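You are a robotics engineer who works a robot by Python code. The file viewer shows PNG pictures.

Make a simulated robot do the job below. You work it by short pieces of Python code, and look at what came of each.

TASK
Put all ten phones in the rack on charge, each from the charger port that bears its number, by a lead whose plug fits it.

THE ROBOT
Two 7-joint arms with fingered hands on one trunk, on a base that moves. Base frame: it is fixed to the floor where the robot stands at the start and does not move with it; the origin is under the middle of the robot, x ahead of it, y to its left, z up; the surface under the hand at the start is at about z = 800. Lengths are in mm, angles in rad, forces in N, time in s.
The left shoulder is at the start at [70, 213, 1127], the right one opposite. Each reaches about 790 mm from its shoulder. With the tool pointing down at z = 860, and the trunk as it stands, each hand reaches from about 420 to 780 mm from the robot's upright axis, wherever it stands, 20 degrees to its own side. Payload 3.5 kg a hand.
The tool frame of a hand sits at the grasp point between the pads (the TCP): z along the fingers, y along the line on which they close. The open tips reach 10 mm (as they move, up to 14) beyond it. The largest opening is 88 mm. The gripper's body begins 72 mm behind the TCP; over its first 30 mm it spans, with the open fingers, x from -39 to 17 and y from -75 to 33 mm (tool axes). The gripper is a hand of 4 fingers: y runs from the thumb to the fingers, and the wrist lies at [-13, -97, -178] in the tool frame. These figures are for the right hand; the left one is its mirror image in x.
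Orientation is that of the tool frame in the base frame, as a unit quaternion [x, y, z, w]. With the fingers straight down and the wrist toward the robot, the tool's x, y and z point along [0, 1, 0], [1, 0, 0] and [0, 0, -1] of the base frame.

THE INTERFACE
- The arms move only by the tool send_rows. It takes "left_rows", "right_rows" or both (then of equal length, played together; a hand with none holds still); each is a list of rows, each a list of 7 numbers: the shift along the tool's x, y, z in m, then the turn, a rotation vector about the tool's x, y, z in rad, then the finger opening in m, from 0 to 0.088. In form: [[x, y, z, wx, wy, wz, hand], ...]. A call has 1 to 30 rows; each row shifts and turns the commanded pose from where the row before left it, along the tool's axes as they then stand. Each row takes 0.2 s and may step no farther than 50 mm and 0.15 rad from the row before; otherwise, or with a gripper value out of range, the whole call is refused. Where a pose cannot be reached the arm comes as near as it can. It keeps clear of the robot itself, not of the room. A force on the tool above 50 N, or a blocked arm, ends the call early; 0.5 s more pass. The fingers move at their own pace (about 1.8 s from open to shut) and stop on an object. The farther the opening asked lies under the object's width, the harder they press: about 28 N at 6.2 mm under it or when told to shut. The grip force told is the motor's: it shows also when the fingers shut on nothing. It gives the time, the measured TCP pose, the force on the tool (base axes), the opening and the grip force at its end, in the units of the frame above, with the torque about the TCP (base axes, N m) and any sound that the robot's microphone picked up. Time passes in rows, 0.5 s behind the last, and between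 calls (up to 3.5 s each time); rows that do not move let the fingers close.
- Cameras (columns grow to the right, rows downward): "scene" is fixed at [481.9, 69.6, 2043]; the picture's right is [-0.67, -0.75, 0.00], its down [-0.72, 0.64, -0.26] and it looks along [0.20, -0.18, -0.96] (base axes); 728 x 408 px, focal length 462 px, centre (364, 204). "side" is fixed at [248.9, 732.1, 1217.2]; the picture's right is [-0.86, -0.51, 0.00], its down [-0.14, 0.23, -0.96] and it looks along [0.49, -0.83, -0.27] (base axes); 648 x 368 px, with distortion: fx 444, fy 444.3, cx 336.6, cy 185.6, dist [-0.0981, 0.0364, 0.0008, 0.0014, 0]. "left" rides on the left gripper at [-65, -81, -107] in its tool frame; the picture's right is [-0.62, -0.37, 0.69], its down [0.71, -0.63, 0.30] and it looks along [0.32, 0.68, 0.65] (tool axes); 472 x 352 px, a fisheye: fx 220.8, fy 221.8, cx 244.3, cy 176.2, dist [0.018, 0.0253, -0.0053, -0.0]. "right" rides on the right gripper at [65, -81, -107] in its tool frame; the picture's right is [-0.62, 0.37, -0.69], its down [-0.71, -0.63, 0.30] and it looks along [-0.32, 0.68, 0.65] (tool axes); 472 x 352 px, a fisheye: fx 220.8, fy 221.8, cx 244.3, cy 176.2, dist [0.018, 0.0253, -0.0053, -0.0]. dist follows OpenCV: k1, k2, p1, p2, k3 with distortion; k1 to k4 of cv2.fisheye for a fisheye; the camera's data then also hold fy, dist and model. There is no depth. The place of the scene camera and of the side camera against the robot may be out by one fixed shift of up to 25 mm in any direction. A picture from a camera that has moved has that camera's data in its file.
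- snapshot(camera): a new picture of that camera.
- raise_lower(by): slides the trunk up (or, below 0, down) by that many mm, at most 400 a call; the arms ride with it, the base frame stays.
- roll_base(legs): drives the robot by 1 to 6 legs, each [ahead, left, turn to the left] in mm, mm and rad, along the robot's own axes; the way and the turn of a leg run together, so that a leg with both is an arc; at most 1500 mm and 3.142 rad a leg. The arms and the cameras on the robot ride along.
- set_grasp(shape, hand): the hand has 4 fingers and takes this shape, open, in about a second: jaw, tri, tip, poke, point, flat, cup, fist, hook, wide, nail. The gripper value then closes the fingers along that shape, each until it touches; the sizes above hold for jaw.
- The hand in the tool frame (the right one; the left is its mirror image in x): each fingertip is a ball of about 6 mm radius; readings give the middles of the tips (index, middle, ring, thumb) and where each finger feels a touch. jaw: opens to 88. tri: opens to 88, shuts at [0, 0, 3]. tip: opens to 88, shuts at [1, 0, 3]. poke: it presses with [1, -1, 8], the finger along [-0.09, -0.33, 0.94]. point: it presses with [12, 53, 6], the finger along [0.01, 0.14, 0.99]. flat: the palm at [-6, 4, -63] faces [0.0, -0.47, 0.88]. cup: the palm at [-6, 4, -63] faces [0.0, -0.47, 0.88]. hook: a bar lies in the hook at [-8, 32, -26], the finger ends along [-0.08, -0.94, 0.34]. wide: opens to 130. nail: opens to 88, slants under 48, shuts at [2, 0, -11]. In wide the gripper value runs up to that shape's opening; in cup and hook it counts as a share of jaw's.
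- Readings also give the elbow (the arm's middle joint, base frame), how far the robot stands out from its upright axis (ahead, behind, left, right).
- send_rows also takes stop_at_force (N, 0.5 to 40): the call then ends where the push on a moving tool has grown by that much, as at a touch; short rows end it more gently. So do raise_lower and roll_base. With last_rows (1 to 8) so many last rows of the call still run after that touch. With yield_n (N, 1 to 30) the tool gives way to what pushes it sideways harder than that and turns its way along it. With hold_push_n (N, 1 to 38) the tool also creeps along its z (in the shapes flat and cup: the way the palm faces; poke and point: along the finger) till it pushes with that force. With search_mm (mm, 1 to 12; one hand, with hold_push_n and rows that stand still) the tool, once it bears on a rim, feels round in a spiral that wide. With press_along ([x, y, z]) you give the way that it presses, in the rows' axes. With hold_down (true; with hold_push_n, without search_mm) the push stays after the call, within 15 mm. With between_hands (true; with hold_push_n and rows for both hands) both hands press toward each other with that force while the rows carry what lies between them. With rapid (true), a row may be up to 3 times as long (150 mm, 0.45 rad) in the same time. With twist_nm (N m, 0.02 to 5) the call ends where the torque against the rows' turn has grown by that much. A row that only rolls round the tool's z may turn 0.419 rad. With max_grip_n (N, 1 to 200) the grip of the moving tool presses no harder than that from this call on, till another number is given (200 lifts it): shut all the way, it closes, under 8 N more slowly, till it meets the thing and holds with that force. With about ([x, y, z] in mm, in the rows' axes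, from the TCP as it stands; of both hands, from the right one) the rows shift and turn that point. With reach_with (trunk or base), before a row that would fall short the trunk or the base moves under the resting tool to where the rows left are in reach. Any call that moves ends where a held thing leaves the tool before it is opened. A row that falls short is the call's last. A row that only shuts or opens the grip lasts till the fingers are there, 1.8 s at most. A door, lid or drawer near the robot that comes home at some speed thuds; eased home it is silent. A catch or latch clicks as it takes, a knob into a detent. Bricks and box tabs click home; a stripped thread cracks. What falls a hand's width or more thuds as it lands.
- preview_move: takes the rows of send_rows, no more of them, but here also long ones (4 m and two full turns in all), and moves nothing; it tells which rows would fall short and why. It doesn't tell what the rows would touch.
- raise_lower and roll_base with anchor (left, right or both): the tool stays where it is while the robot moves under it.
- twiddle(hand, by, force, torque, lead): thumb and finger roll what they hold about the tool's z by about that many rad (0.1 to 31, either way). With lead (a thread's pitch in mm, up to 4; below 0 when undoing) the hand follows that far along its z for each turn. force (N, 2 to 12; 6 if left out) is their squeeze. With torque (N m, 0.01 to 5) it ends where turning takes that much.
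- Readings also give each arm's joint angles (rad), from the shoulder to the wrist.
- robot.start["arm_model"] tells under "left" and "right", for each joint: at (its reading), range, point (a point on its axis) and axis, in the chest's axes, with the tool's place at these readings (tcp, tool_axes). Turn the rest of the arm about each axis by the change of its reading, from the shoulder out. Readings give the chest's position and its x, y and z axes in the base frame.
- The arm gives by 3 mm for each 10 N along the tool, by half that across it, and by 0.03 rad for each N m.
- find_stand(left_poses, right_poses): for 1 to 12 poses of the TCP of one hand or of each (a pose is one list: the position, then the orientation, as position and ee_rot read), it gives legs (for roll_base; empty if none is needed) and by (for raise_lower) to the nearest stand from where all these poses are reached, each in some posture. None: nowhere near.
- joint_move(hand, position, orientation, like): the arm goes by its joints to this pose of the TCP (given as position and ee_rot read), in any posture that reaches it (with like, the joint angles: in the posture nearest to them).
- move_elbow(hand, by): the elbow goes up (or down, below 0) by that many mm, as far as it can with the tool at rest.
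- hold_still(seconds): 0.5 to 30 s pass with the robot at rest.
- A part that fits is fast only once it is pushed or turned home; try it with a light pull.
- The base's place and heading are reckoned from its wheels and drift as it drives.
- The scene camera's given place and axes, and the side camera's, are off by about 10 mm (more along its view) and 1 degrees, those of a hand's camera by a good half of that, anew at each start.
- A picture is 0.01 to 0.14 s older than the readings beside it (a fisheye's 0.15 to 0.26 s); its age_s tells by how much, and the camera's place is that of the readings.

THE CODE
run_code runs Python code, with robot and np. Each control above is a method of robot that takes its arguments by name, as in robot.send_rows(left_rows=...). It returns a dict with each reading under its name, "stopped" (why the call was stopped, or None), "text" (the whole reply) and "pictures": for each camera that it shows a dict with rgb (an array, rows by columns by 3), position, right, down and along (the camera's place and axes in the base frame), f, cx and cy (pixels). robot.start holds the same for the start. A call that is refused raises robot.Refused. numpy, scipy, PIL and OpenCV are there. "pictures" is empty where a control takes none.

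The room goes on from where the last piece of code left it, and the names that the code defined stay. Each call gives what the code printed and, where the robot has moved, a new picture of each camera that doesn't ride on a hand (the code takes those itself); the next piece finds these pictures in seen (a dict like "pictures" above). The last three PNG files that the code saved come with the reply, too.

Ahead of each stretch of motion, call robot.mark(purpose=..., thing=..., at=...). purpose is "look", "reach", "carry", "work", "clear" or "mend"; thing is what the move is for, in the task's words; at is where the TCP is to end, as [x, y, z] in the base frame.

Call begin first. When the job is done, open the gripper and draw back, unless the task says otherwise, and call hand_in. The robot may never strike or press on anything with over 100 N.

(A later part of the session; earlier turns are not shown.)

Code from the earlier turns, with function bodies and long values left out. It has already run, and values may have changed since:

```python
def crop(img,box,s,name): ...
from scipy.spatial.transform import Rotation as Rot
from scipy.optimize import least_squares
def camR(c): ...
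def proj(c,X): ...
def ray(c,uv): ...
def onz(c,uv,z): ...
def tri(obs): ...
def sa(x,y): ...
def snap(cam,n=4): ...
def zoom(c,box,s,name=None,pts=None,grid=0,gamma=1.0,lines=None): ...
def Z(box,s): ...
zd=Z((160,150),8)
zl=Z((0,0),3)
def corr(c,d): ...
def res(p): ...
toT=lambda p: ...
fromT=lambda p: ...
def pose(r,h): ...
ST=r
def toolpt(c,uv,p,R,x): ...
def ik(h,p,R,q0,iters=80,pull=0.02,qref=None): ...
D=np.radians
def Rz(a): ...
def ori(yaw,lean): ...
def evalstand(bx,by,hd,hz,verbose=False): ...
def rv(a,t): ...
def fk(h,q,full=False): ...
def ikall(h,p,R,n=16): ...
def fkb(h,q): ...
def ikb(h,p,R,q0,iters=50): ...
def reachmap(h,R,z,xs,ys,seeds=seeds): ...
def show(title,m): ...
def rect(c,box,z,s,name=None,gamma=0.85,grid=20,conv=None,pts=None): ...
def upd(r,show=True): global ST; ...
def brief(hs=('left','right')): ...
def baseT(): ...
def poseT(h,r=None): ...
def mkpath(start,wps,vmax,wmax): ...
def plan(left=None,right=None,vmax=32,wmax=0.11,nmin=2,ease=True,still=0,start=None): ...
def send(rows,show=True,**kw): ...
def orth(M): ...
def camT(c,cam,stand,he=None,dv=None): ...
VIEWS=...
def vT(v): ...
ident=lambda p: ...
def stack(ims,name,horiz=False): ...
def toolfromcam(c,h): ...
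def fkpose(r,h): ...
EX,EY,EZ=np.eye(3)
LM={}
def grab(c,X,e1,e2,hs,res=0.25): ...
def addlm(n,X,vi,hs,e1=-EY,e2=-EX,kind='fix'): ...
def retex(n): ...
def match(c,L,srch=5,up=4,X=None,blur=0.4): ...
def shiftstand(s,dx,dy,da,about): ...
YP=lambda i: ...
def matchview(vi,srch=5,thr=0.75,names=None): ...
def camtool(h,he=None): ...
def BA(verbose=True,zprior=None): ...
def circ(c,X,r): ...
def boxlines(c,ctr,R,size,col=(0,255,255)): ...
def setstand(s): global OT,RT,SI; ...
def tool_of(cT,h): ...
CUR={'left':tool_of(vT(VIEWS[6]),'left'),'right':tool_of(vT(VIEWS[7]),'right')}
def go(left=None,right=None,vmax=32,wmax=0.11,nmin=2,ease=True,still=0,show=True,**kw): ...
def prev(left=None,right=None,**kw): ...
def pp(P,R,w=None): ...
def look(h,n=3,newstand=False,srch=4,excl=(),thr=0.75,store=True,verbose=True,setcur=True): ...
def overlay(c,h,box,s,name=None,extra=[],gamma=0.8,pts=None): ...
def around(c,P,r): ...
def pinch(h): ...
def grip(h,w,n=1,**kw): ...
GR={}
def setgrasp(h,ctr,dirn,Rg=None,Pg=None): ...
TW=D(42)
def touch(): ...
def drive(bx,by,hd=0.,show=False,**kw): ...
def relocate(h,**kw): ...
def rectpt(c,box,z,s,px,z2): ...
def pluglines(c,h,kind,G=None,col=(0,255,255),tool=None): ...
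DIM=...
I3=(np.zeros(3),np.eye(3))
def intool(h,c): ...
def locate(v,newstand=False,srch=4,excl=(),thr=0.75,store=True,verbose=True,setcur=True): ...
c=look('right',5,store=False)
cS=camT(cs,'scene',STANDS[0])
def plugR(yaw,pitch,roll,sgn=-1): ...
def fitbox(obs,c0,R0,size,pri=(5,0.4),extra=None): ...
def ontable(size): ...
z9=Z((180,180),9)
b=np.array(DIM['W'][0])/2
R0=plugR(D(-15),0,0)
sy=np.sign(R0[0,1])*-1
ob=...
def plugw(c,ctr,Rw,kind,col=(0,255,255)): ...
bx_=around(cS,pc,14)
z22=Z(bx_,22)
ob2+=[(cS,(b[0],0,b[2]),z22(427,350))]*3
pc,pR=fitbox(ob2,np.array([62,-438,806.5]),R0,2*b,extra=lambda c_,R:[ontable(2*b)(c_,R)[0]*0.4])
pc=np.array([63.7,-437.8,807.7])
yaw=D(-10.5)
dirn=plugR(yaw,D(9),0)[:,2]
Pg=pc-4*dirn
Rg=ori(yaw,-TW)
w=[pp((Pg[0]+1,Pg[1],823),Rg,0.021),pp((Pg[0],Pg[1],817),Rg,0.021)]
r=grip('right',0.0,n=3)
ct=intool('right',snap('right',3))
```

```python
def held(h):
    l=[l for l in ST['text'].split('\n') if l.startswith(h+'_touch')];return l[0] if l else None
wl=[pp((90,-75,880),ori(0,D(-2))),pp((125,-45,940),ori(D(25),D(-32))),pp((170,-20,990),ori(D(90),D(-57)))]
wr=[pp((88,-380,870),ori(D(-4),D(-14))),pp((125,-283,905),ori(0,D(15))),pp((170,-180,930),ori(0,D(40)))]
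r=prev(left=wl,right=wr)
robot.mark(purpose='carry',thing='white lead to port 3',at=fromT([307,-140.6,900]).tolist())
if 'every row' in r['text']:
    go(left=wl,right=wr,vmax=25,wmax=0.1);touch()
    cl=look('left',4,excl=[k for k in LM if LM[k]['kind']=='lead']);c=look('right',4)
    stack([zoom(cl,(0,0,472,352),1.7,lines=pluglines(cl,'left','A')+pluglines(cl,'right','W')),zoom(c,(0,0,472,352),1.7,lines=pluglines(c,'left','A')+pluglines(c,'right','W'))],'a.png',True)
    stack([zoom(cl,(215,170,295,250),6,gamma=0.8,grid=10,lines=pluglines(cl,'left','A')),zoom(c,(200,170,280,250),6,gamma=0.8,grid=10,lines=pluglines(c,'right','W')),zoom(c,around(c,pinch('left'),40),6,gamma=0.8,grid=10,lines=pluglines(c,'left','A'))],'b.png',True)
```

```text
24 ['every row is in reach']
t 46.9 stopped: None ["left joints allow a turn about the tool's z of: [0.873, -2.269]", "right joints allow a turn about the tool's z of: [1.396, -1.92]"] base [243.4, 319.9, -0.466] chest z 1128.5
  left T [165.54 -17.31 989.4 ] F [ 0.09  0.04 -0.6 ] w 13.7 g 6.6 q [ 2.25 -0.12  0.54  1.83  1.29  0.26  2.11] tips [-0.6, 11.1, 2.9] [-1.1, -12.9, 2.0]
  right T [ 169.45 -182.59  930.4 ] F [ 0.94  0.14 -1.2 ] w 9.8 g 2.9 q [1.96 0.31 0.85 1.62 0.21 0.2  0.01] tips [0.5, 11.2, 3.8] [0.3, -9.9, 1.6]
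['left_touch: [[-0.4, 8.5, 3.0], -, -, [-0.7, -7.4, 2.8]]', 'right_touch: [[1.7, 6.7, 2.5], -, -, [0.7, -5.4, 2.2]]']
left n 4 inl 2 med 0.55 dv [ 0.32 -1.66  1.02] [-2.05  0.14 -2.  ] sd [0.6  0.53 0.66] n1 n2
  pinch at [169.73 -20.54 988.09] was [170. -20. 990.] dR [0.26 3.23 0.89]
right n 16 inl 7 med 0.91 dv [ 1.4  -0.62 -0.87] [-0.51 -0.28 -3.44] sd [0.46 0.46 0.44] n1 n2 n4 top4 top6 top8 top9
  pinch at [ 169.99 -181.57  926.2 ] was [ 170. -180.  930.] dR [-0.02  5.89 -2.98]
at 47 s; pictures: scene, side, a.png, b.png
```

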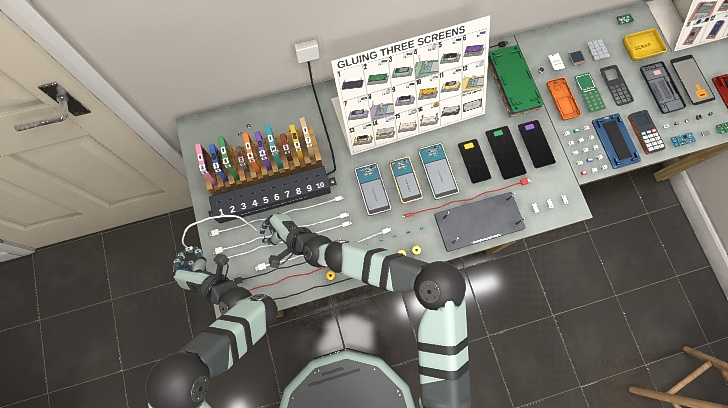

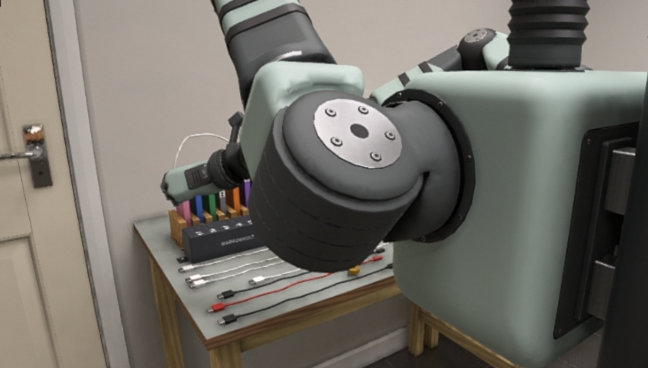

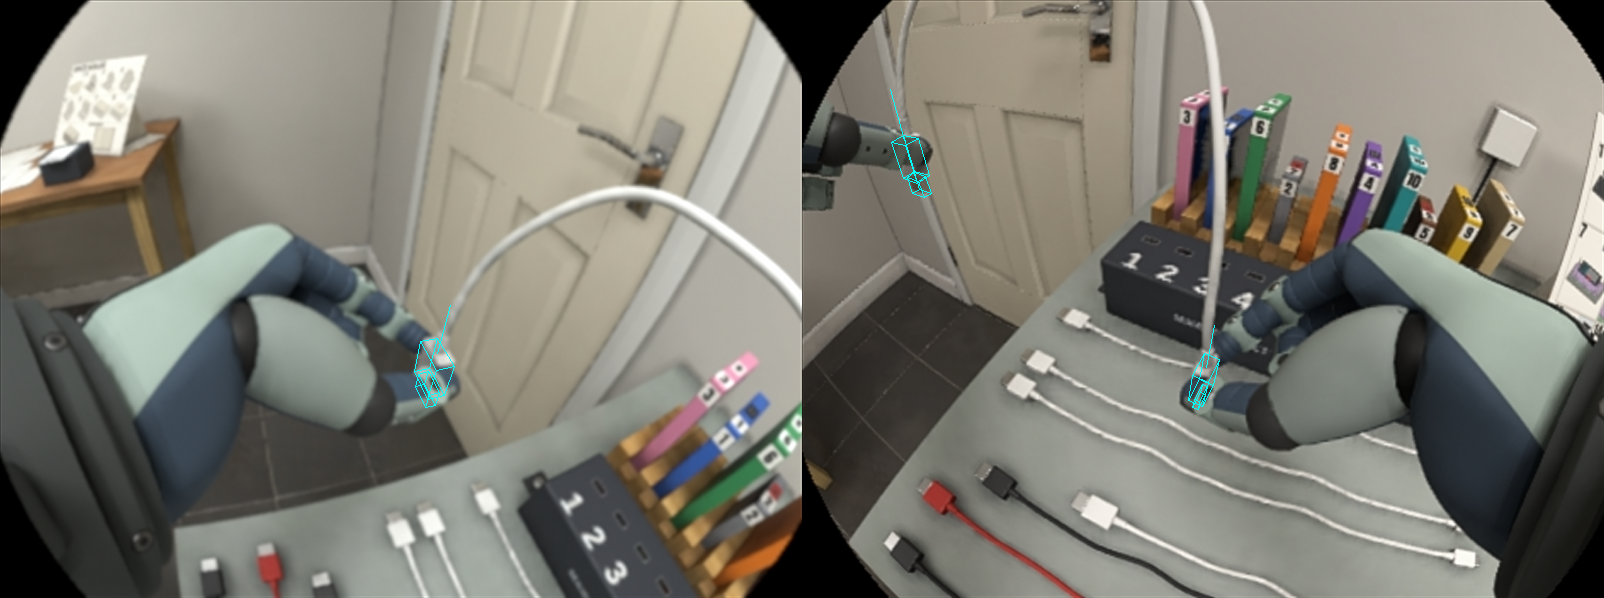

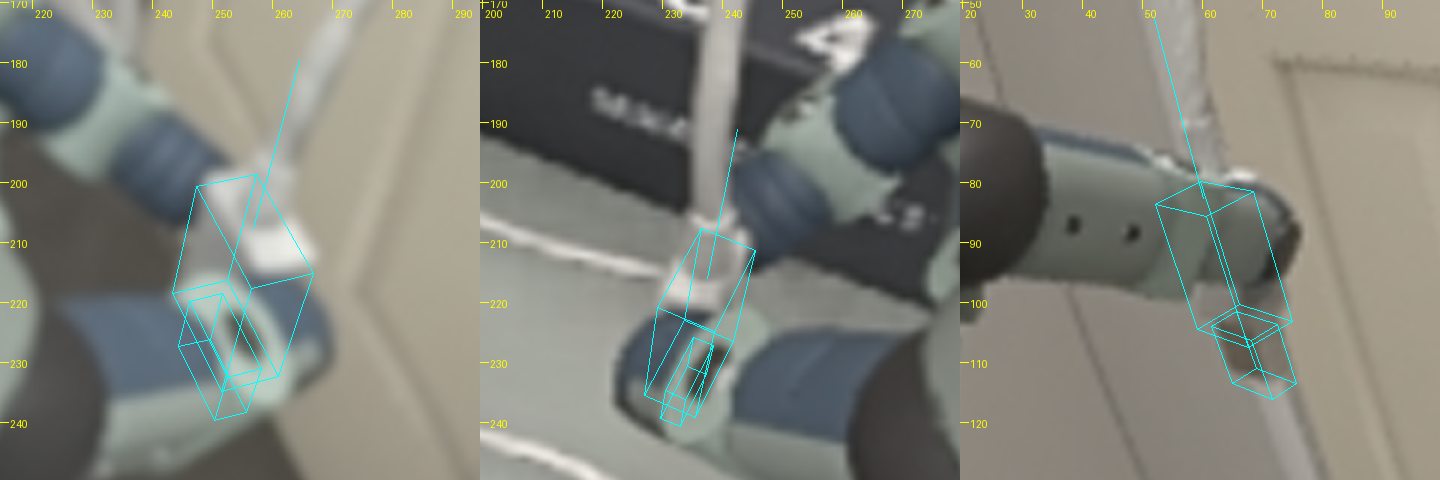

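```python
vi_r=len(VIEWS)-1;z17=Z((0,0),1.7)
lab_r={0:(1187,117),2:(1260,127),3:(1288,187),4:(1334,163),5:(1371,184),6:(1412,181),7:(1424,233),8:(1464,228),9:(1510,228)}
lab_d=[(193,268),(301,305),(401,213),(498,350),(601,222),(698,220),(789,160),(866,278),(963,204),(1050,138)]
for i in range(10):
    if i in lab_r:
        Xl,e=tri([(vT(VIEWS[vi_r]),z17(lab_r[i][0]-802,lab_r[i][1])),(vT(VIEWS[1]),zd(*lab_d[i]))]);print(i,Xl,e)
        addlm('lab%d'%i,Xl,vi_r,(7,11),e1=-EY,e2=-EZ,kind='phone')
Xl,e=tri([(vT(VIEWS[6]),zl(559,137)),(vT(VIEWS[1]),zd(*lab_d[1]))]);print(Xl,e);addlm('lab1',Xl,6,(7,11),e1=-EY,e2=-EZ,kind='phone')
def frontview(c,box,x,s,name=None,gamma=0.8):
    z0,z1,y0,y1=box
    return rect(c,(z0,z1,y0,y1),x,s,name,gamma=gamma,conv=lambda G:G[:,[2,1,0]])
for k,(y,vi) in enumerate([(-140,8),(-180,8),(-265,7),(-295,7)]): addlm('txt%d'%k,(269,y,835),vi,(19,8),e1=-EY,e2=-EZ)
stack([frontview(vT(VIEWS[i]),(810,860,-380,-50),269,4) for i in(6,7,8,9,5)],'a.png')
leadn=[k for k in LM if LM[k]['kind']=='lead']
for it in range(2):
    for vi in range(len(VIEWS)): matchview(vi,3.5,0.75,names=[k for k in LM if vi<8 or k not in leadn])
    s=BA()
for vi,v in enumerate(VIEWS):
    c=vT(v);e=np.array([L['obs'][vi][0]-proj(c,L['X'])[0] for k,L in LM.items() if vi in L['obs']]).reshape(-1,2);print(vi,v['cam'],v['s'],len(e),'med err',np.median(np.linalg.norm(e,axis=1)).round(2) if len(e) else None,v['dv'][:3],v['dv'][3:]*1000)
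print(' | '.join('%s %s %d'%(k,L['X'].round(1),len(L['obs'])) for k,L in LM.items()))
```

```text
0 [360.9  -81.44 952.36] [array([-0.,  0.]), array([-0., -0.])]
2 [ 361.22 -140.93  958.48] [array([ 0. , -0.1]), array([0. , 0.1])]
3 [ 375.   -170.54  909.7 ] [array([-0., -0.]), array([0., 0.])]
4 [ 364.69 -200.9   946.18] [array([-0. ,  0.2]), array([-0. , -0.1])]
5 [ 366.   -232.07  940.63] [array([-0. , -0.7]), array([0.2, 0.3])]
6 [ 358.32 -258.62  957.  ] [array([ 0. , -0.5]), array([0.1, 0.2])]
7 [ 378.56 -290.77  911.02] [array([-0., -0.]), array([0., 0.])]
8 [ 358.43 -313.27  936.58] [array([0.7, 1.3]), array([-0.7, -0.3])]
9 [ 378.38 -356.01  946.4 ] [array([0.2, 0.1]), array([-0.1,  0. ])]
[ 365.28 -111.4   935.81] [array([0., 0.]), array([ 0., -0.])]
cost 132.12715017515006 1067 stands [array([ 723.4 ,  338.26, -444.28]), array([ 721.5 ,  325.39, -465.15]), array([ 721.91,  324.88, -462.5 ])]
scene [-8.74  5.9  -7.85] [-1.13 19.73 -4.12]
side [-4.65  4.9  -2.07] [-5.46  0.7   3.91]
left [ 1.08  2.53 -1.94] [-8.71 -0.7  -0.06]
right [-0.38  1.27  3.97] [ 7.34 -7.44  8.48]
cost 135.7227919899451 1083 stands [array([ 724.23,  338.25, -444.31]), array([ 721.85,  325.22, -465.03]), array([ 722.11,  324.58, -462.77])]
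scene [-9.99  5.12 -9.38] [-1.36 20.55 -4.04]
side [-5.1   5.27 -2.98] [-5.17  0.72  4.14]
left [ 1.11  2.56 -1.89] [-8.69 -0.73 -0.05]
right [-0.43  1.39  4.03] [ 7.69 -6.91  8.73]
0 scene 0 54 med err 0.12 [0. 0. 0.] [-0.  0. -0.]
1 side 0 39 med err 0.13 [ 0.  0. -0.] [ 0. -0. -0.]
2 left 0 36 med err 0.26 [0.08 0.01 0.01] [0.68 0.4  0.36]
3 right 0 31 med err 0.12 [-0.09 -0.06  0.08] [ 0.52  0.01 -0.2 ]
4 left 1 32 med err 0.15 [-2.19  0.93 -0.29] [0.23 2.43 1.16]
5 right 1 35 med err 0.13 [-1.82  0.26  0.23] [-0.18  1.3   2.52]
6 left 1 21 med err 0.18 [ 1.78 -1.05 -1.3 ] [ 0.9   0.27 -1.48]
7 right 1 19 med err 0.16 [ 1.26 -0.86 -0.61] [-0.44 -0.4  -1.24]
8 left 1 9 med err 0.12 [-0.08  0.35  0.67] [-0.25 -0.5  -0.16]
9 right 1 7 med err 0.49 [0.73 1.02 0.13] [ 0.35 -0.8   0.65]
10 right 1 16 med err 0.14 [ 0.16 -0.33 -0.55] [ 0.4   0.42 -0.99]
11 right 1 11 med err 0.07 [ 0.17 -0.32 -0.33] [ 0.32  0.51 -0.94]
12 right 2 10 med err 0.09 [-1.14  0.83  0.84] [-1.02 -1.17  0.75]
13 left 2 12 med err 0.19 [-0.99  0.02  1.92] [-1.1  -2.09 -0.19]
14 right 2 2 med err 0.13 [0.6  0.39 0.58] [-0.39 -0.39  0.75]
15 left 2 9 med err 0.12 [ 0.56 -0.94 -0.28] [-0.56 -0.13 -0.18]
16 right 2 18 med err 0.11 [ 0.97 -0.31 -1.01] [ 0.58  0.34 -0.22]
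n1 [280.  -80.1 861.8] 8 | n2 [ 280.  -110.1  861.8] 8 | n3 [ 280.  -140.1  861.8] 6 | n4 [ 280.  -170.1  861.8] 8 | n5 [ 280.  -200.1  861.8] 8 | n6 [ 280.  -230.1  861.8] 6 | n7 [ 280.  -260.1  861.8] 6 | n8 [ 280.  -290.   861.8] 8 | n9 [ 280.  -319.9  861.8] 10 | n10 [ 280.  -349.7  861.8] 10 | nut0 [  45.1 -312.   814.9] 8 | nut1 [  45.  -470.4  814.9] 7 | nut2 [  45.3 -512.3  814.8] 6 | nut3 [  45.3 -554.5  814.7] 6 | ring [ 228.6 -238.2  801.2] 9 | sp0 [ 100.5 -470.3  803.8] 7 | sp1 [ 100.5 -510.7  803.8] 7 | sp2 [ 100.5 -550.9  804. ] 7 | sp3 [ 100.2 -590.8  803.9] 2 | W0A [245.4 -40.4 806.8] 5 | W0P [ 244.2 -387.9  807.1] 9 | W1A [194.6 -40.7 806.8] 5 | W1P [ 194.3 -387.5  807.1] 8 | W2A [169.5 -40.6 806.8] 5 | W2P [ 169.  -389.8  807.1] 7 | W3A [138.  -71.7 806.8] 6 | W3P [ 141.6 -418.6  807.2] 7 | W4A [ 119.  -140.6  806.7] 4 | W4P [ 120.9 -489.1  807.1] 7 | K1A [100.6 -72.4 806.7] 4 | K1P [  94.  -422.3  804.5] 6 | R1A [ 67.9 -41.  806.7] 3 | R1P [  68.8 -389.8  805.5] 5 | K0A [ 22.6 -45.8 806.7] 4 | K0P [  23.4 -394.5  804.9] 7 | top0 [390.3 -80.2 963.4] 4 | top1 [ 390.6 -109.4  947.2] 4 | top2 [ 390.1 -140.2  969.7] 2 | top3 [ 391.1 -169.5  919.9] 3 | top4 [ 389.8 -200.   957.6] 2 | top5 [ 390.8 -230.3  951.2] 4 | top6 [ 390.7 -260.1  967.7] 2 | top7 [ 391.3 -289.7  923. ] 2 | top8 [ 392.  -319.5  943.3] 4 | top9 [ 391.4 -349.8  961.4] 4 | screwR [ 281.  -386.1  801. ] 10 | fl0 [ 271.7 -487.5  812.1] 3 | lab0 [361.5 -80.5 950.8] 8 | lab2 [ 360.7 -140.5  957.3] 8 | lab3 [ 375.6 -170.3  908. ] 8 | lab4 [ 363.2 -200.5  945.4] 6 | lab5 [ 363.8 -231.8  940.4] 1 | lab6 [ 361.5 -259.4  954.7] 3 | lab7 [ 378.6 -290.8  911. ] 1 | lab8 [ 366.2 -316.8  931.8] 6 | lab9 [ 362.7 -348.1  950.8] 6 | lab1 [ 364.5 -111.1  935.1] 8 | txt0 [ 267.9 -140.9  835.4] 8 | txt1 [ 268.2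 -181.3  835.2] 9 | txt2 [ 267.5 -265.9  834.2] 7 | txt3 [ 268.1 -295.8  833.7] 9
at 47 s; pictures: a.png
```

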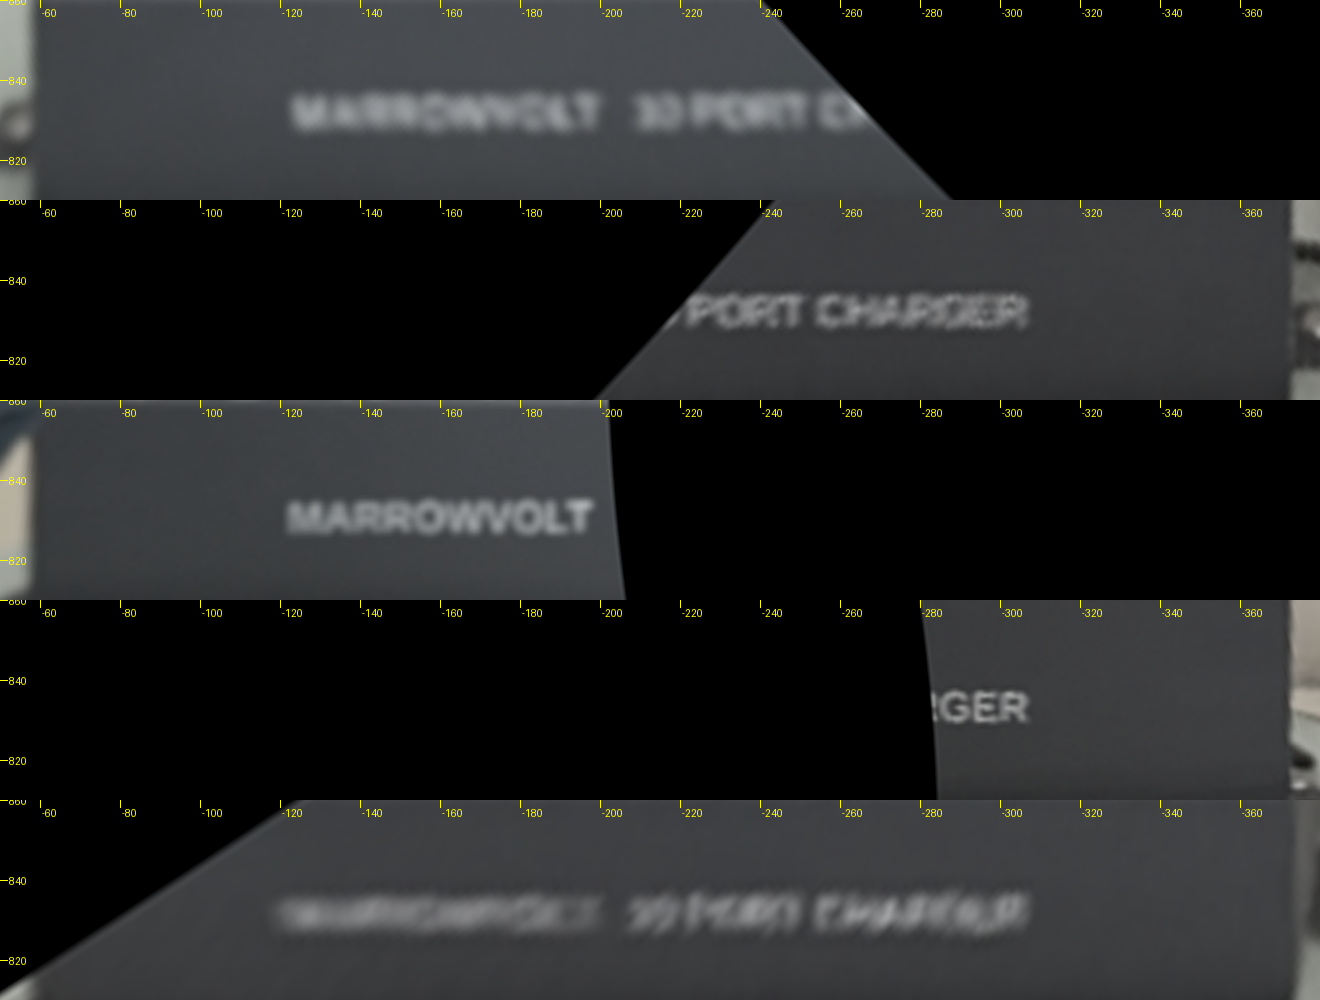

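```python
ZT=800.6;ZC=861.8;YP=lambda i:-80.05-29.99*(i-1);setstand(SI)
CUR['left']=tool_of(vT(VIEWS[15]),'left');CUR['right']=tool_of(vT(VIEWS[16]),'right');print(pinch('left'),pinch('right'))
for i,x in((5,365.5),(7,377),(8,366.2),(9,362.7)): addlm('lab%d'%i,(x,YP(i+1),LM['top%d'%i]['X'][2]-12.2),16,(7,11),e1=-EY,e2=-EZ,kind='phone')
pts=[(308,YP(i)) for i in range(1,11)]
stack([rect(vT(VIEWS[i]),(268,330,-385,-45),ZC,4,conv=ident,gamma=0.55,pts=pts) for i in(0,5,15,16)],'a.png')
ims=[]
for vi in(16,5,4,0):
    ims.append(stack([rect(vT(VIEWS[vi]),(355,445,YP(i+1)-11,YP(i+1)+11),LM['top%d'%i]['X'][2],5,conv=ident,gamma=0.9,grid=10 if i==0 else 0,pts=[(400,YP(i+1))]) for i in range(10)],None,True))
stack(ims[:3],'b.png')
```

```text
[169.45 -19.86 986.89] [ 168.38 -181.12  925.99]
at 47 s; pictures: a.png, b.png
```

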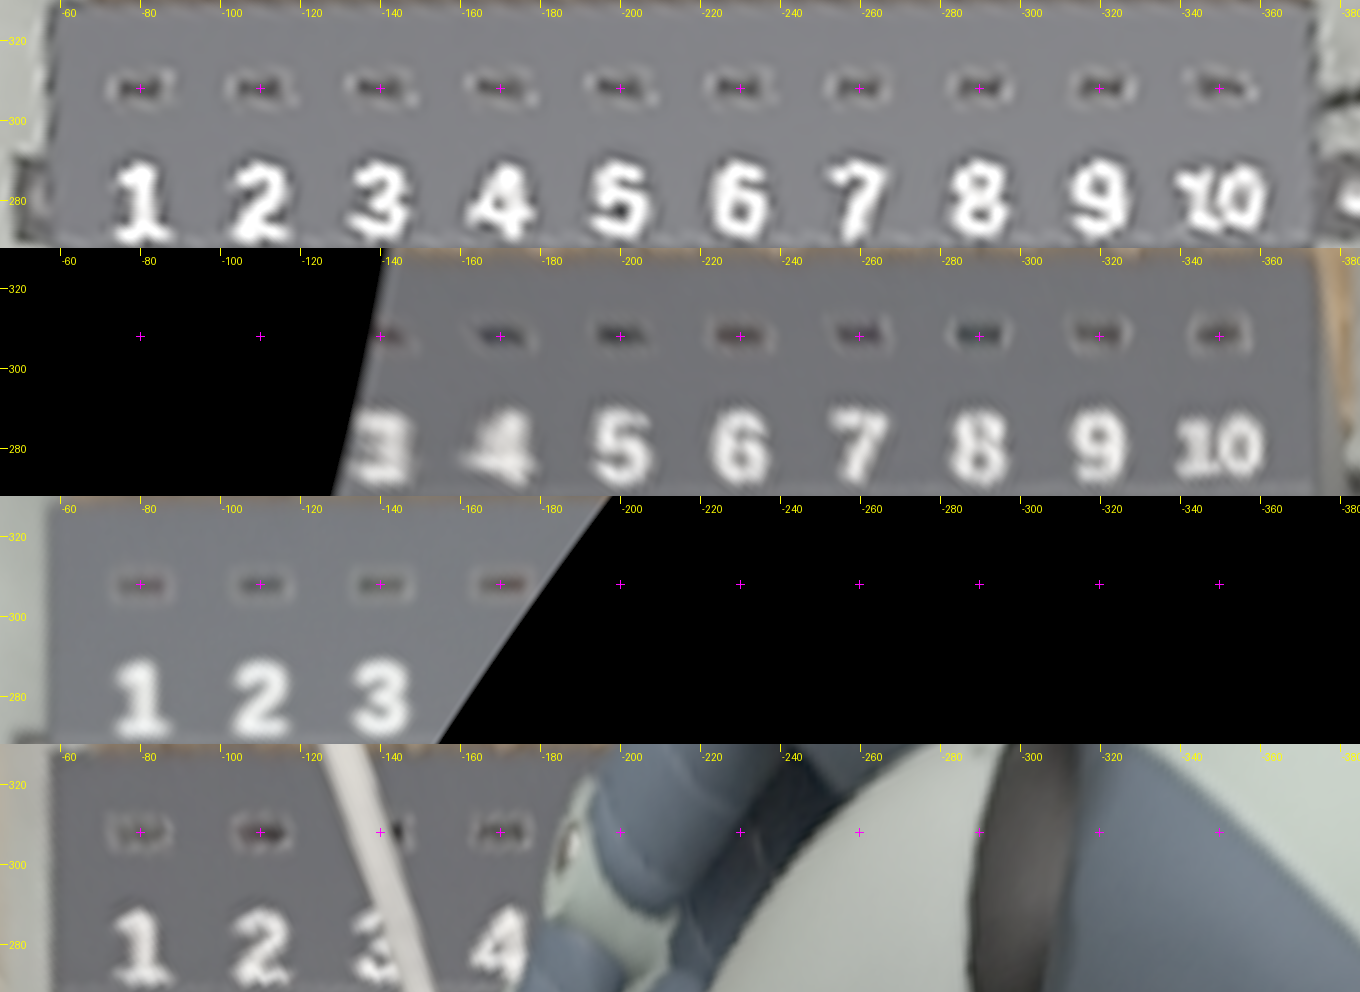

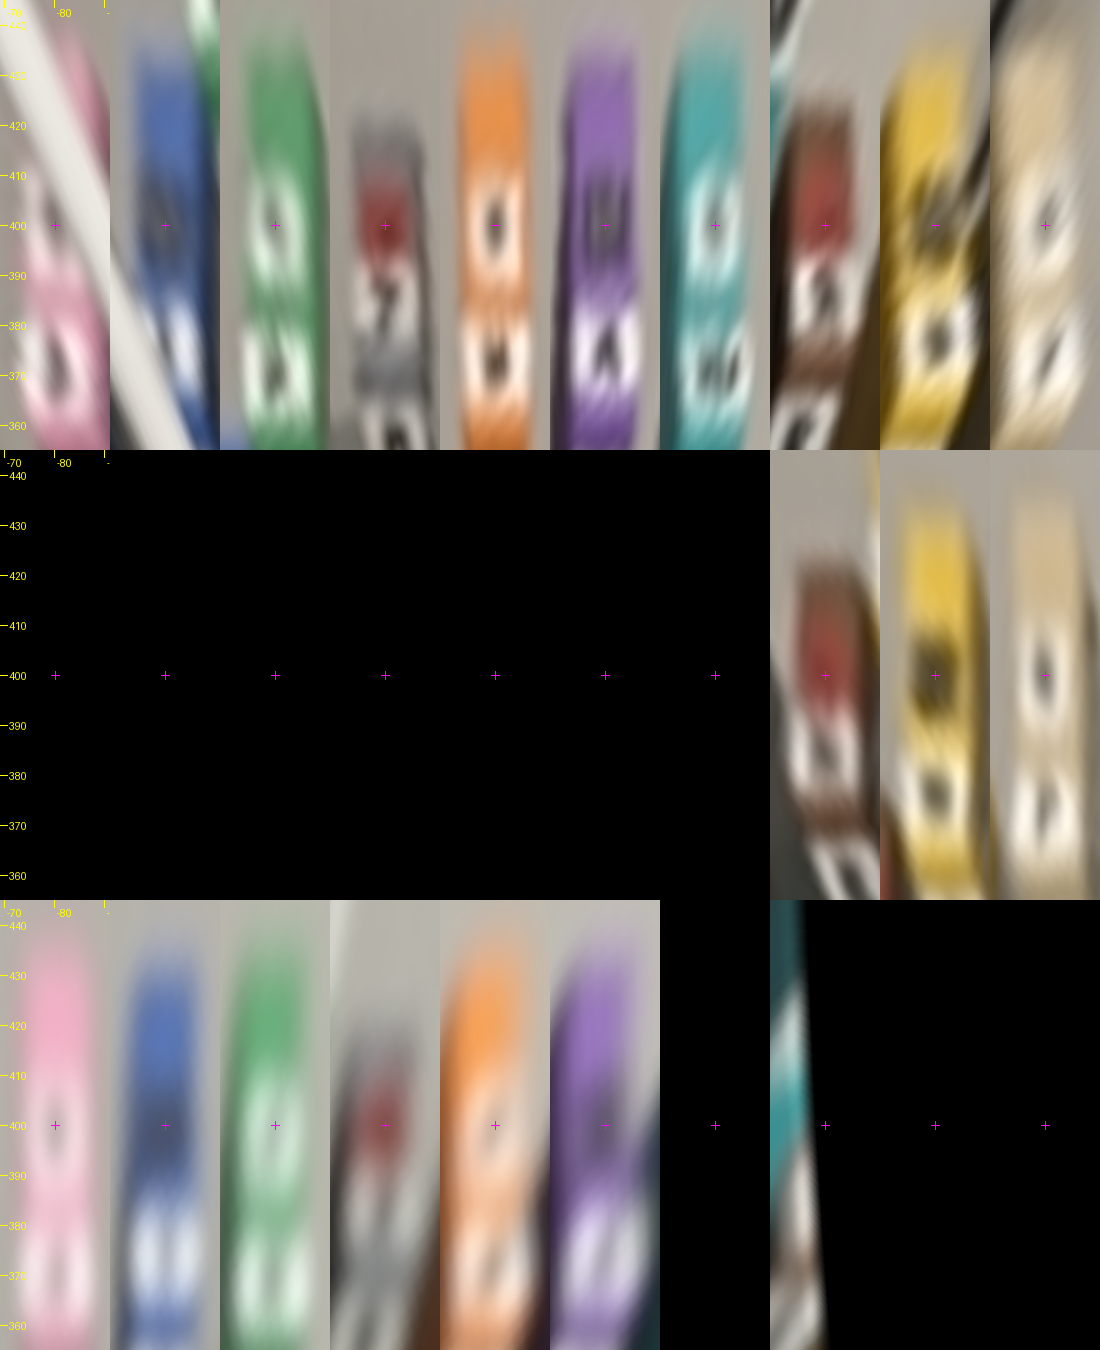

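```python
def enh(c,box,lo=None,hi=None):
    a=np.asarray(c['rgb'],np.float32);x0,y0,x1,y1=[max(0,int(t)) for t in box];r=a[y0:y1,x0:x1]
    l,h=np.percentile(r,[1,99.7]);o=dict(c);o['rgb']=(a-(l if lo is None else lo))/((h if hi is None else hi)-(l if lo is None else lo))*255;return o
cl=vT(VIEWS[15]);c=vT(VIEWS[16]);cl['rgb']=snap('left',10)['rgb'];c['rgb']=snap('right',10)['rgb']
b1=(232,175,282,235);b2=(42,60,92,120);b3=(212,180,262,240)
stack([stack([zoom(enh(x,b_),b_,10,grid=10,lines=L) for x,b_,L in((cl,b1,l1),(c,b2,l2),(c,b3,l3))],None,True) for l1,l2,l3 in((None,None,None),(pluglines(cl,'left','A'),pluglines(c,'left','A'),pluglines(c,'right','W')))],'a.png')
```

```text
at 47 s; pictures: a.png
```

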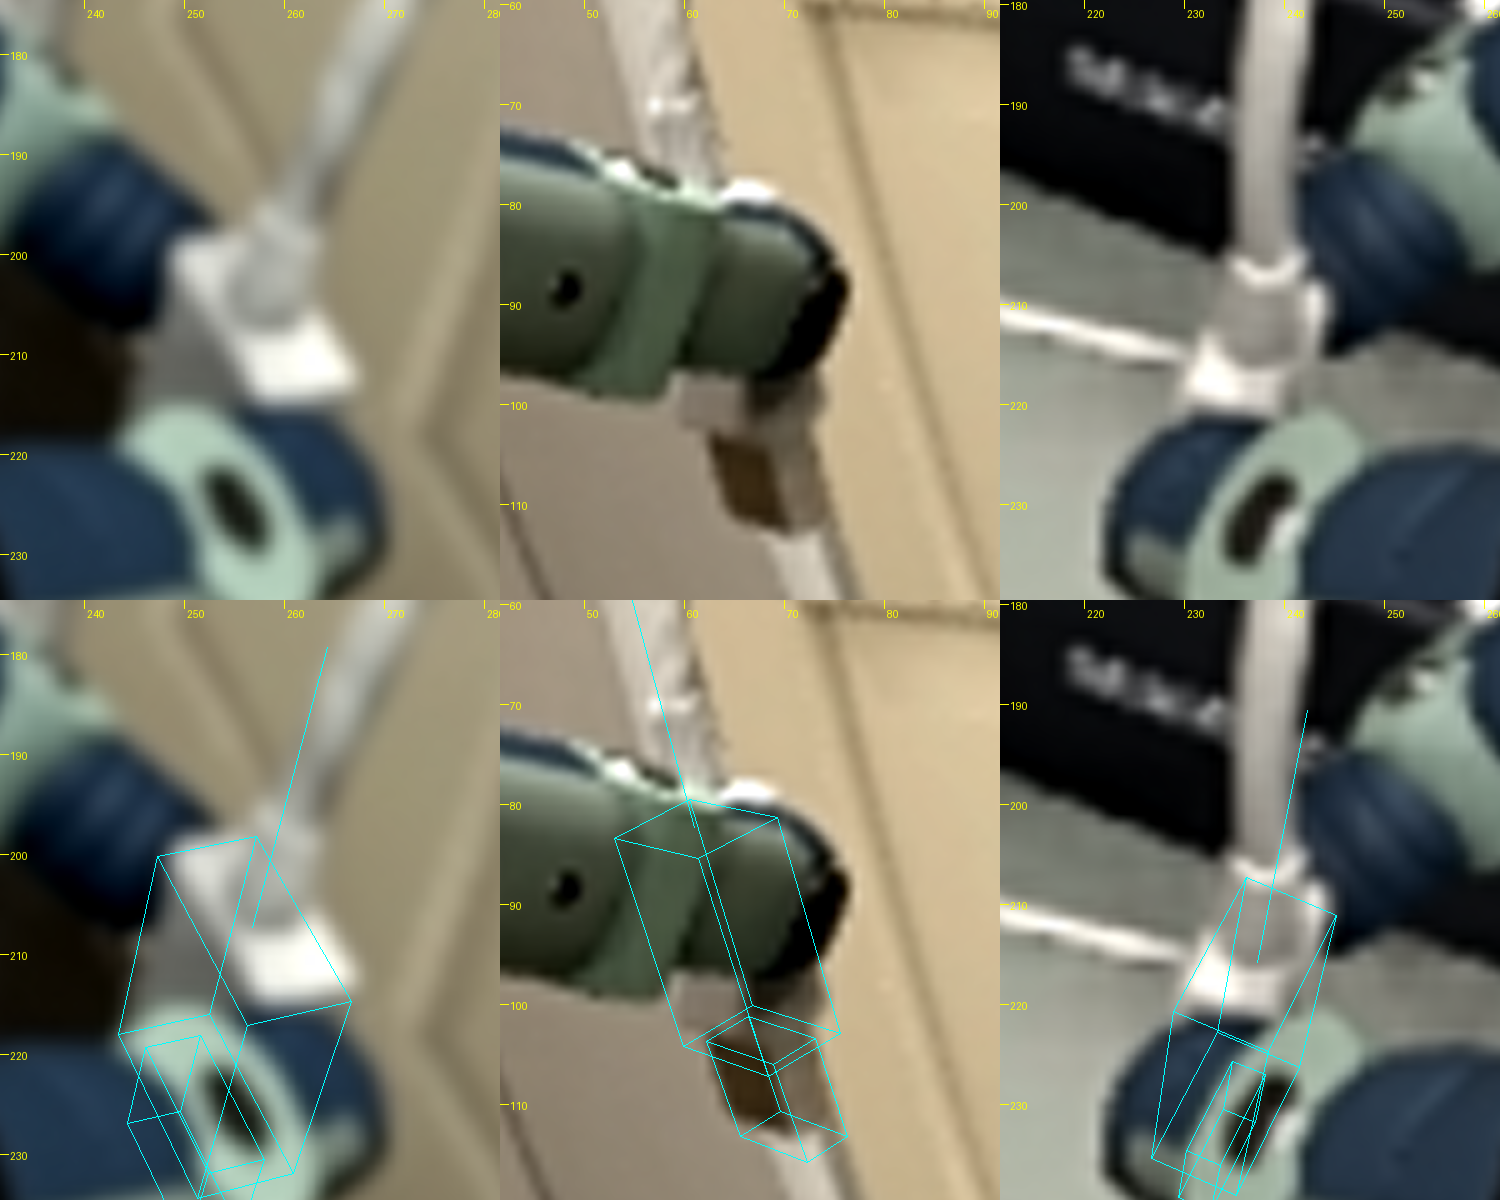

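```python
def fitgrasp(h,obs,pri=(3,0.15),G=None,lines=()):
    p,R=CUR[h];o,Rp=G or GR[h];c0=p+R@o;R0=R@Rp
    def f(q):
        Rn=R0@Rot.from_rotvec(q[3:]).as_matrix();r=[(proj(c,c0+q[:3]+Rn@np.array(x))[0]-uv)/0.6 for c,x,uv in obs]
        for c,xa,xb,uv in lines:
            a,b_=proj(c,[c0+q[:3]+Rn@np.array(xa),c0+q[:3]+Rn@np.array(xb)]);t=(b_-a)/np.linalg.norm(b_-a);r.append([((uv-a)[0]*t[1]-(uv-a)[1]*t[0])/0.5])
        return np.concatenate(r+[q[:3]/pri[0],q[3:]/np.array([0.06,pri[1],0.08])])
    s=least_squares(f,np.zeros(6),x_scale=[1,1,1,.1,.1,.1]);Rn=R0@Rot.from_rotvec(s.x[3:]).as_matrix()
    print('res',s.fun[:-6].round(1),'\nd',s.x[:3],'rot deg',np.degrees(s.x[3:]),'sd',np.sqrt(np.diag(np.linalg.inv(s.jac.T@s.jac)))*[1,1,1,57,57,57])
    return R.T@(c0+s.x[:3]-p),R.T@Rn
a=np.array(DIM['A'][0])/2;sh=np.array([2.25,6,8.5]);z1=Z(b1,10);z2=Z(b2,10)
ob=[(cl,(a[0],a[1],-a[2]),z1(168,243)),(cl,(a[0],-a[1],-a[2]),z1(262,408)),(cl,(-a[0],-a[1],-a[2]),z1(360,382)),(cl,(0,0,-a[2]-8),z1(292,205)),
(c,(sh[0],-sh[1],a[2]+sh[2]),z2(237,522)),(c,(-sh[0],-sh[1],a[2]+sh[2]),z2(288,535)),(c,(-sh[0],sh[1],a[2]+sh[2]),z2(327,515)),(c,(sh[0],-sh[1],a[2]),z2(208,433)),(c,(a[0],-a[1],a[2]),z2(180,425)),(c,(-a[0],a[1],-a[2]),z2(275,185)),(c,(0,0,-a[2]-8),z2(170,102))]
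G=fitgrasp('left',ob,lines=[(cl,(a[0],a[1],-a[2]),(a[0],a[1],a[2]),z1(130,390))]);print(G)
DIM['A']=((7.6,15.5,19.5),(4.5,12,8.5))
stack([zoom(enh(x,b_),b_,10,grid=10,lines=pluglines(x,'left','A',G=G)) for x,b_ in((cl,b1),(c,b2))],'a.png',True)
print(CUR['left'][1]@G[1])
```

```text
res [ 4.7  1.1 -3.9 -5.7 -1.2  1.2  2.4  1.   1.5  3.3  1.7 -1.5 -8.6  0.7  2.3  0.6  4.3  2.9 -8.8  0.3  0.5 -2.  -4.4] 
d [-2.6  -4.75  4.34] rot deg [15.58 10.7  16.77] sd [0.29 0.5  0.32 1.23 0.69 1.1 ]
(array([-0.01, -5.44,  2.82]), array([[ 0.39,  0.1 ,  0.91],
       [ 0.31,  0.92, -0.24],
       [-0.87,  0.37,  0.33]]))
[[-0.94  0.26 -0.22]
 [ 0.31  0.92 -0.23]
 [ 0.15 -0.29 -0.95]]
at 47 s; pictures: a.png
```

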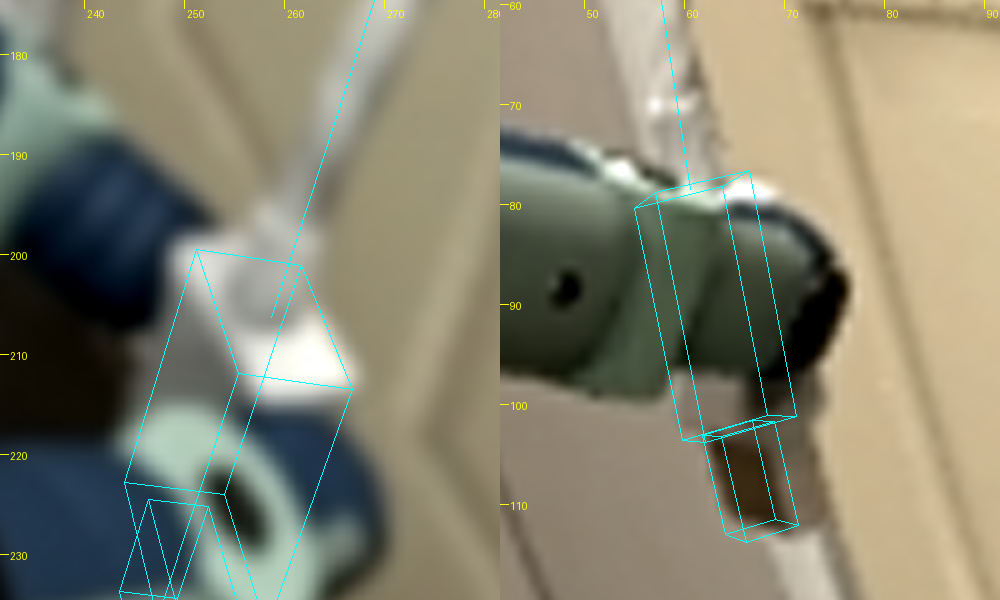

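```python
ob=[(cl,(a[0],a[1],-a[2]),z1(168,243)),(cl,(a[0],-a[1],-a[2]),z1(262,408)),(cl,(-a[0],-a[1],-a[2]),z1(360,382)),(cl,(0,0,-a[2]-8),z1(292,205)),
(c,(sh[0],sh[1],a[2]+sh[2]),z2(237,522)),(c,(sh[0],-sh[1],a[2]+sh[2]),z2(288,535)),(c,(-sh[0],-sh[1],a[2]+sh[2]),z2(327,515)),(c,(sh[0],sh[1],a[2]),z2(208,433)),(c,(a[0],a[1],a[2]),z2(180,425)),(c,(-a[0],-a[1],-a[2]),z2(275,185)),(c,(0,0,-a[2]-8),z2(170,102))]
G=fitgrasp('left',ob,lines=[(cl,(a[0],a[1],-a[2]),(a[0],a[1],a[2]),z1(130,390))]);print(G)
stack([zoom(enh(x,b_),b_,10,grid=10,lines=pluglines(x,'left','A',G=G)) for x,b_ in((cl,b1),(c,b2))],'a.png',True)
print(CUR['left'][1]@G[1])
```

```text
res [ 0.5 -0.7 -0.4 -1.6  0.7 -0.  -0.   2.1 -1.2 -0.6  0.5  0.3  1.2 -0.2 -1.1 -0.9 -0.3  1.3 -0.4  0.4 -0.4  0.5 -0.6] 
d [-0.37 -1.22  2.37] rot deg [4.25 3.72 1.8 ] sd [0.31 0.55 0.36 1.18 0.77 1.3 ]
(array([ 0.43, -1.91,  5.77]), array([[ 0.49,  0.05,  0.87],
       [ 0.03,  1.  , -0.07],
       [-0.87,  0.07,  0.49]]))
[[-1.    0.03 -0.07]
 [ 0.03  1.   -0.07]
 [ 0.07 -0.07 -1.  ]]
at 47 s; pictures: a.png
```

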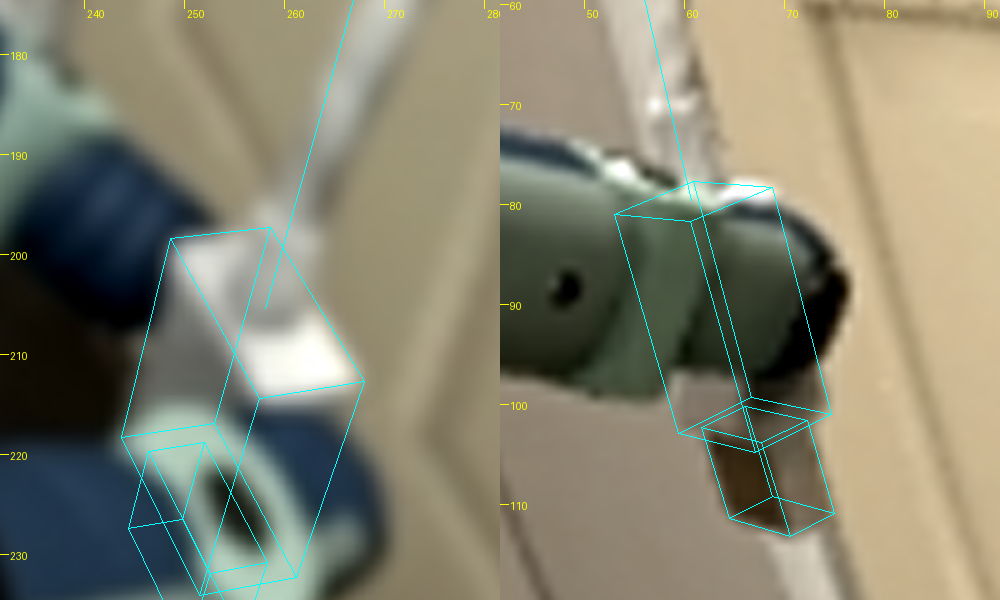

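```python
def blendG(G1,G2,t): return G1[0]*(1-t)+G2[0]*t, G1[1]@Rot.from_rotvec(t*Rot.from_matrix(G1[1].T@G2[1]).as_rotvec()).as_matrix()
GR['left']=(np.array([0.6,-1.3,6.0]),blendG(GR['left'],G,0.7)[1])
def tipoff(kind): return DIM[kind][0][2]/2+DIM[kind][1][2]
def plugpose(h,kind):
    p,R=CUR[h];o,Rp=GR[h];Rw=R@Rp;return p+R@o+Rw[:,2]*tipoff(kind),Rw
def tipto(h,kind,tip,ydir,w=None):
    "tool pose that puts the held plug's tip at tip, pointing down, its width along ydir"
    y=np.array(ydir,float);y/=np.linalg.norm(y);z=np.array([0,0,-1.]);Rw=np.array([np.cross(y,z),y,z]).T;o,Rp=GR[h];R=Rw@Rp.T
    return (np.array(tip,float)-Rw[:,2]*tipoff(kind)-R@o,R,w)
drive(-325,-345,0.);touch()
c=relocate('right',excl=leadn);cl=look('left',excl=leadn)
port=np.array([308,YP(3),ZC])
wl=[tipto('left','A',port+[-8,-3,60],EY),tipto('left','A',port+[0,0,12],EY)]
wr=[pp((285,-308,945),ori(0,D(40))),pp((300,-305,950),ori(0,D(40)))]
prev(left=wl+[tipto('left','A',port+[0,0,-9],EY)],right=wr+wr[-1:])
```

```text
drive: stopped None baseT [-328.26 -342.66    0.  ]
['left_touch: [[-0.7, 8.1, 3.2], -, -, [-1.3, -8.4, 2.3]]', 'right_touch: [[1.8, 6.0, 2.6], -, -, [1.5, -5.3, 3.2]]']
right n 26 inl 25 med 0.23 dv [ 3.78 -1.31 -1.85] [-0.32  0.59 -4.08] sd [0.31 0.39 0.33] n1 n2 n3 n4 n5 n6 n7 n8 top2 top4 top5 top7 top8 top9 lab0 lab2 lab3 lab4 lab6 lab8 lab1 txt0 txt1 txt2 txt3
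baseT [-324.54 -341.86   -0.  ]
  pinch at [ 270.08 -308.37  924.91] was [ 266.2  -302.92  925.99] dR [-1.16  0.15 -7.59]
left n 20 inl 19 med 0.24 dv [ 0.29 -1.37 -0.83] [-0.4   5.59  3.43] sd [0.38 0.41 0.31] n2 n3 n4 n5 top0 top1 top2 top3 top4 top5 top6 lab0 lab2 lab3 lab4 lab6 lab1 txt0 txt1
  pinch at [ 270.08 -148.15  986.89] was [ 271.   -143.28  986.89] dR [-1.59 -1.57 -4.86]
6 ['every row is in reach']
at 49 s; pictures: scene, side
```

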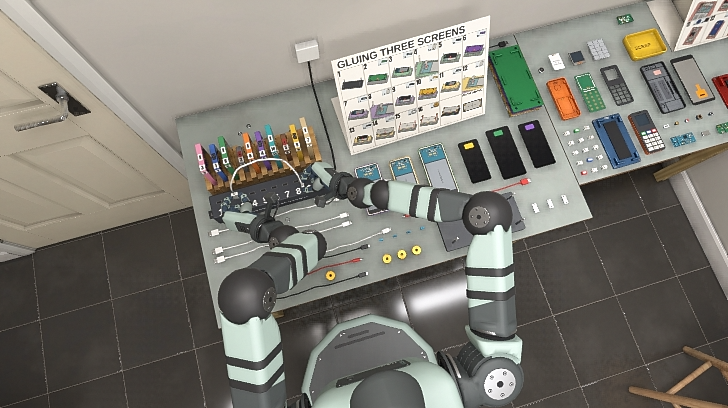

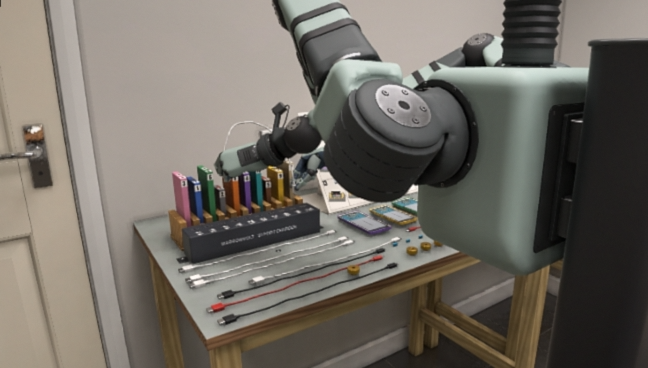

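```python
go(left=wl,right=wr,vmax=22);touch()
cl=look('left',5,excl=leadn);c=look('right',5,excl=leadn)
print(plugpose('left','A'))
def portlines(c,P,hs=(2.4,6.2),col=(255,0,255)):
    return [([*proj(c,[np.array(P)+[a*hs[0],b*hs[1],0] for a,b in((1,1),(1,-1),(-1,-1),(-1,1),(1,1))])],col)]
t,_=plugpose('left','A')
stack([zoom(enh(x,around(x,t,35)),around(x,t,35),9,grid=10,lines=pluglines(x,'left','A')+portlines(x,port)) for x in(cl,c)],'a.png',True)
stack([zoom(cl,(0,0,472,352),1.6),zoom(c,(0,0,472,352),1.6)],'b.png',True)
```

```text
t 51.0 stopped: None ["left joints allow a turn about the tool's z of: [1.047, -3.142]", "right joints allow a turn about the tool's z of: [1.396, -1.571]"] base [275.3, 164.6, -0.461] chest z 1130.2
  left T [ 305.39 -138.86  897.1 ] F [-0.58 -0.62 -0.8 ] w 14.2 g 7.0 q [ 1.9  -0.24  0.35  1.5   1.25  0.34  2.16] tips [-0.6, 11.1, 2.9] [-1.3, -12.0, 2.3]
  right T [ 301.37 -309.36  954.8 ] F [-0.18  0.14  0.5 ] w 10.4 g 4.4 q [1.98 0.27 0.86 1.48 0.23 0.08 0.02] tips [0.5, 11.2, 3.8] [-0.3, -9.8, 1.9]
['left_touch: [[-1.1, 8.6, 3.3], -, -, [-1.2, -8.0, 1.6]]', 'right_touch: [[1.2, 7.3, 3.1], -, -, [-0.4, -5.2, 1.6]]']
left n 8 inl 8 med 0.15 dv [-0.96 -0.35  0.49] [0.7  4.17 0.94] sd [0.27 0.28 0.25] n4 top4 lab0 lab2 lab3 lab4 lab5 lab1
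  pinch at [ 306.14 -139.08  893.62] was [ 306.39 -139.55  893.71] dR [ 0.63 -3.25 -0.03]
right n 24 inl 22 med 0.22 dv [-0.42  1.12 -2.42] [ 1.07 -1.12  1.23] sd [0.32 0.34 0.31] n3 n4 n5 n6 n7 n8 n9 n10 top0 top2 top4 top5 top7 lab0 lab2 lab3 lab4 lab6 lab1 txt1 txt2 txt3
  pinch at [ 300.61 -304.81  949.96] was [ 300. -305.  950.] dR [-1.99  0.15 -2.43]
(array([ 307.82, -139.55,  873.71]), array([[-1.,  0.,  0.],
       [ 0.,  1.,  0.],
       [-0.,  0., -1.]]))
at 51 s; pictures: scene, side, a.png, b.png
```

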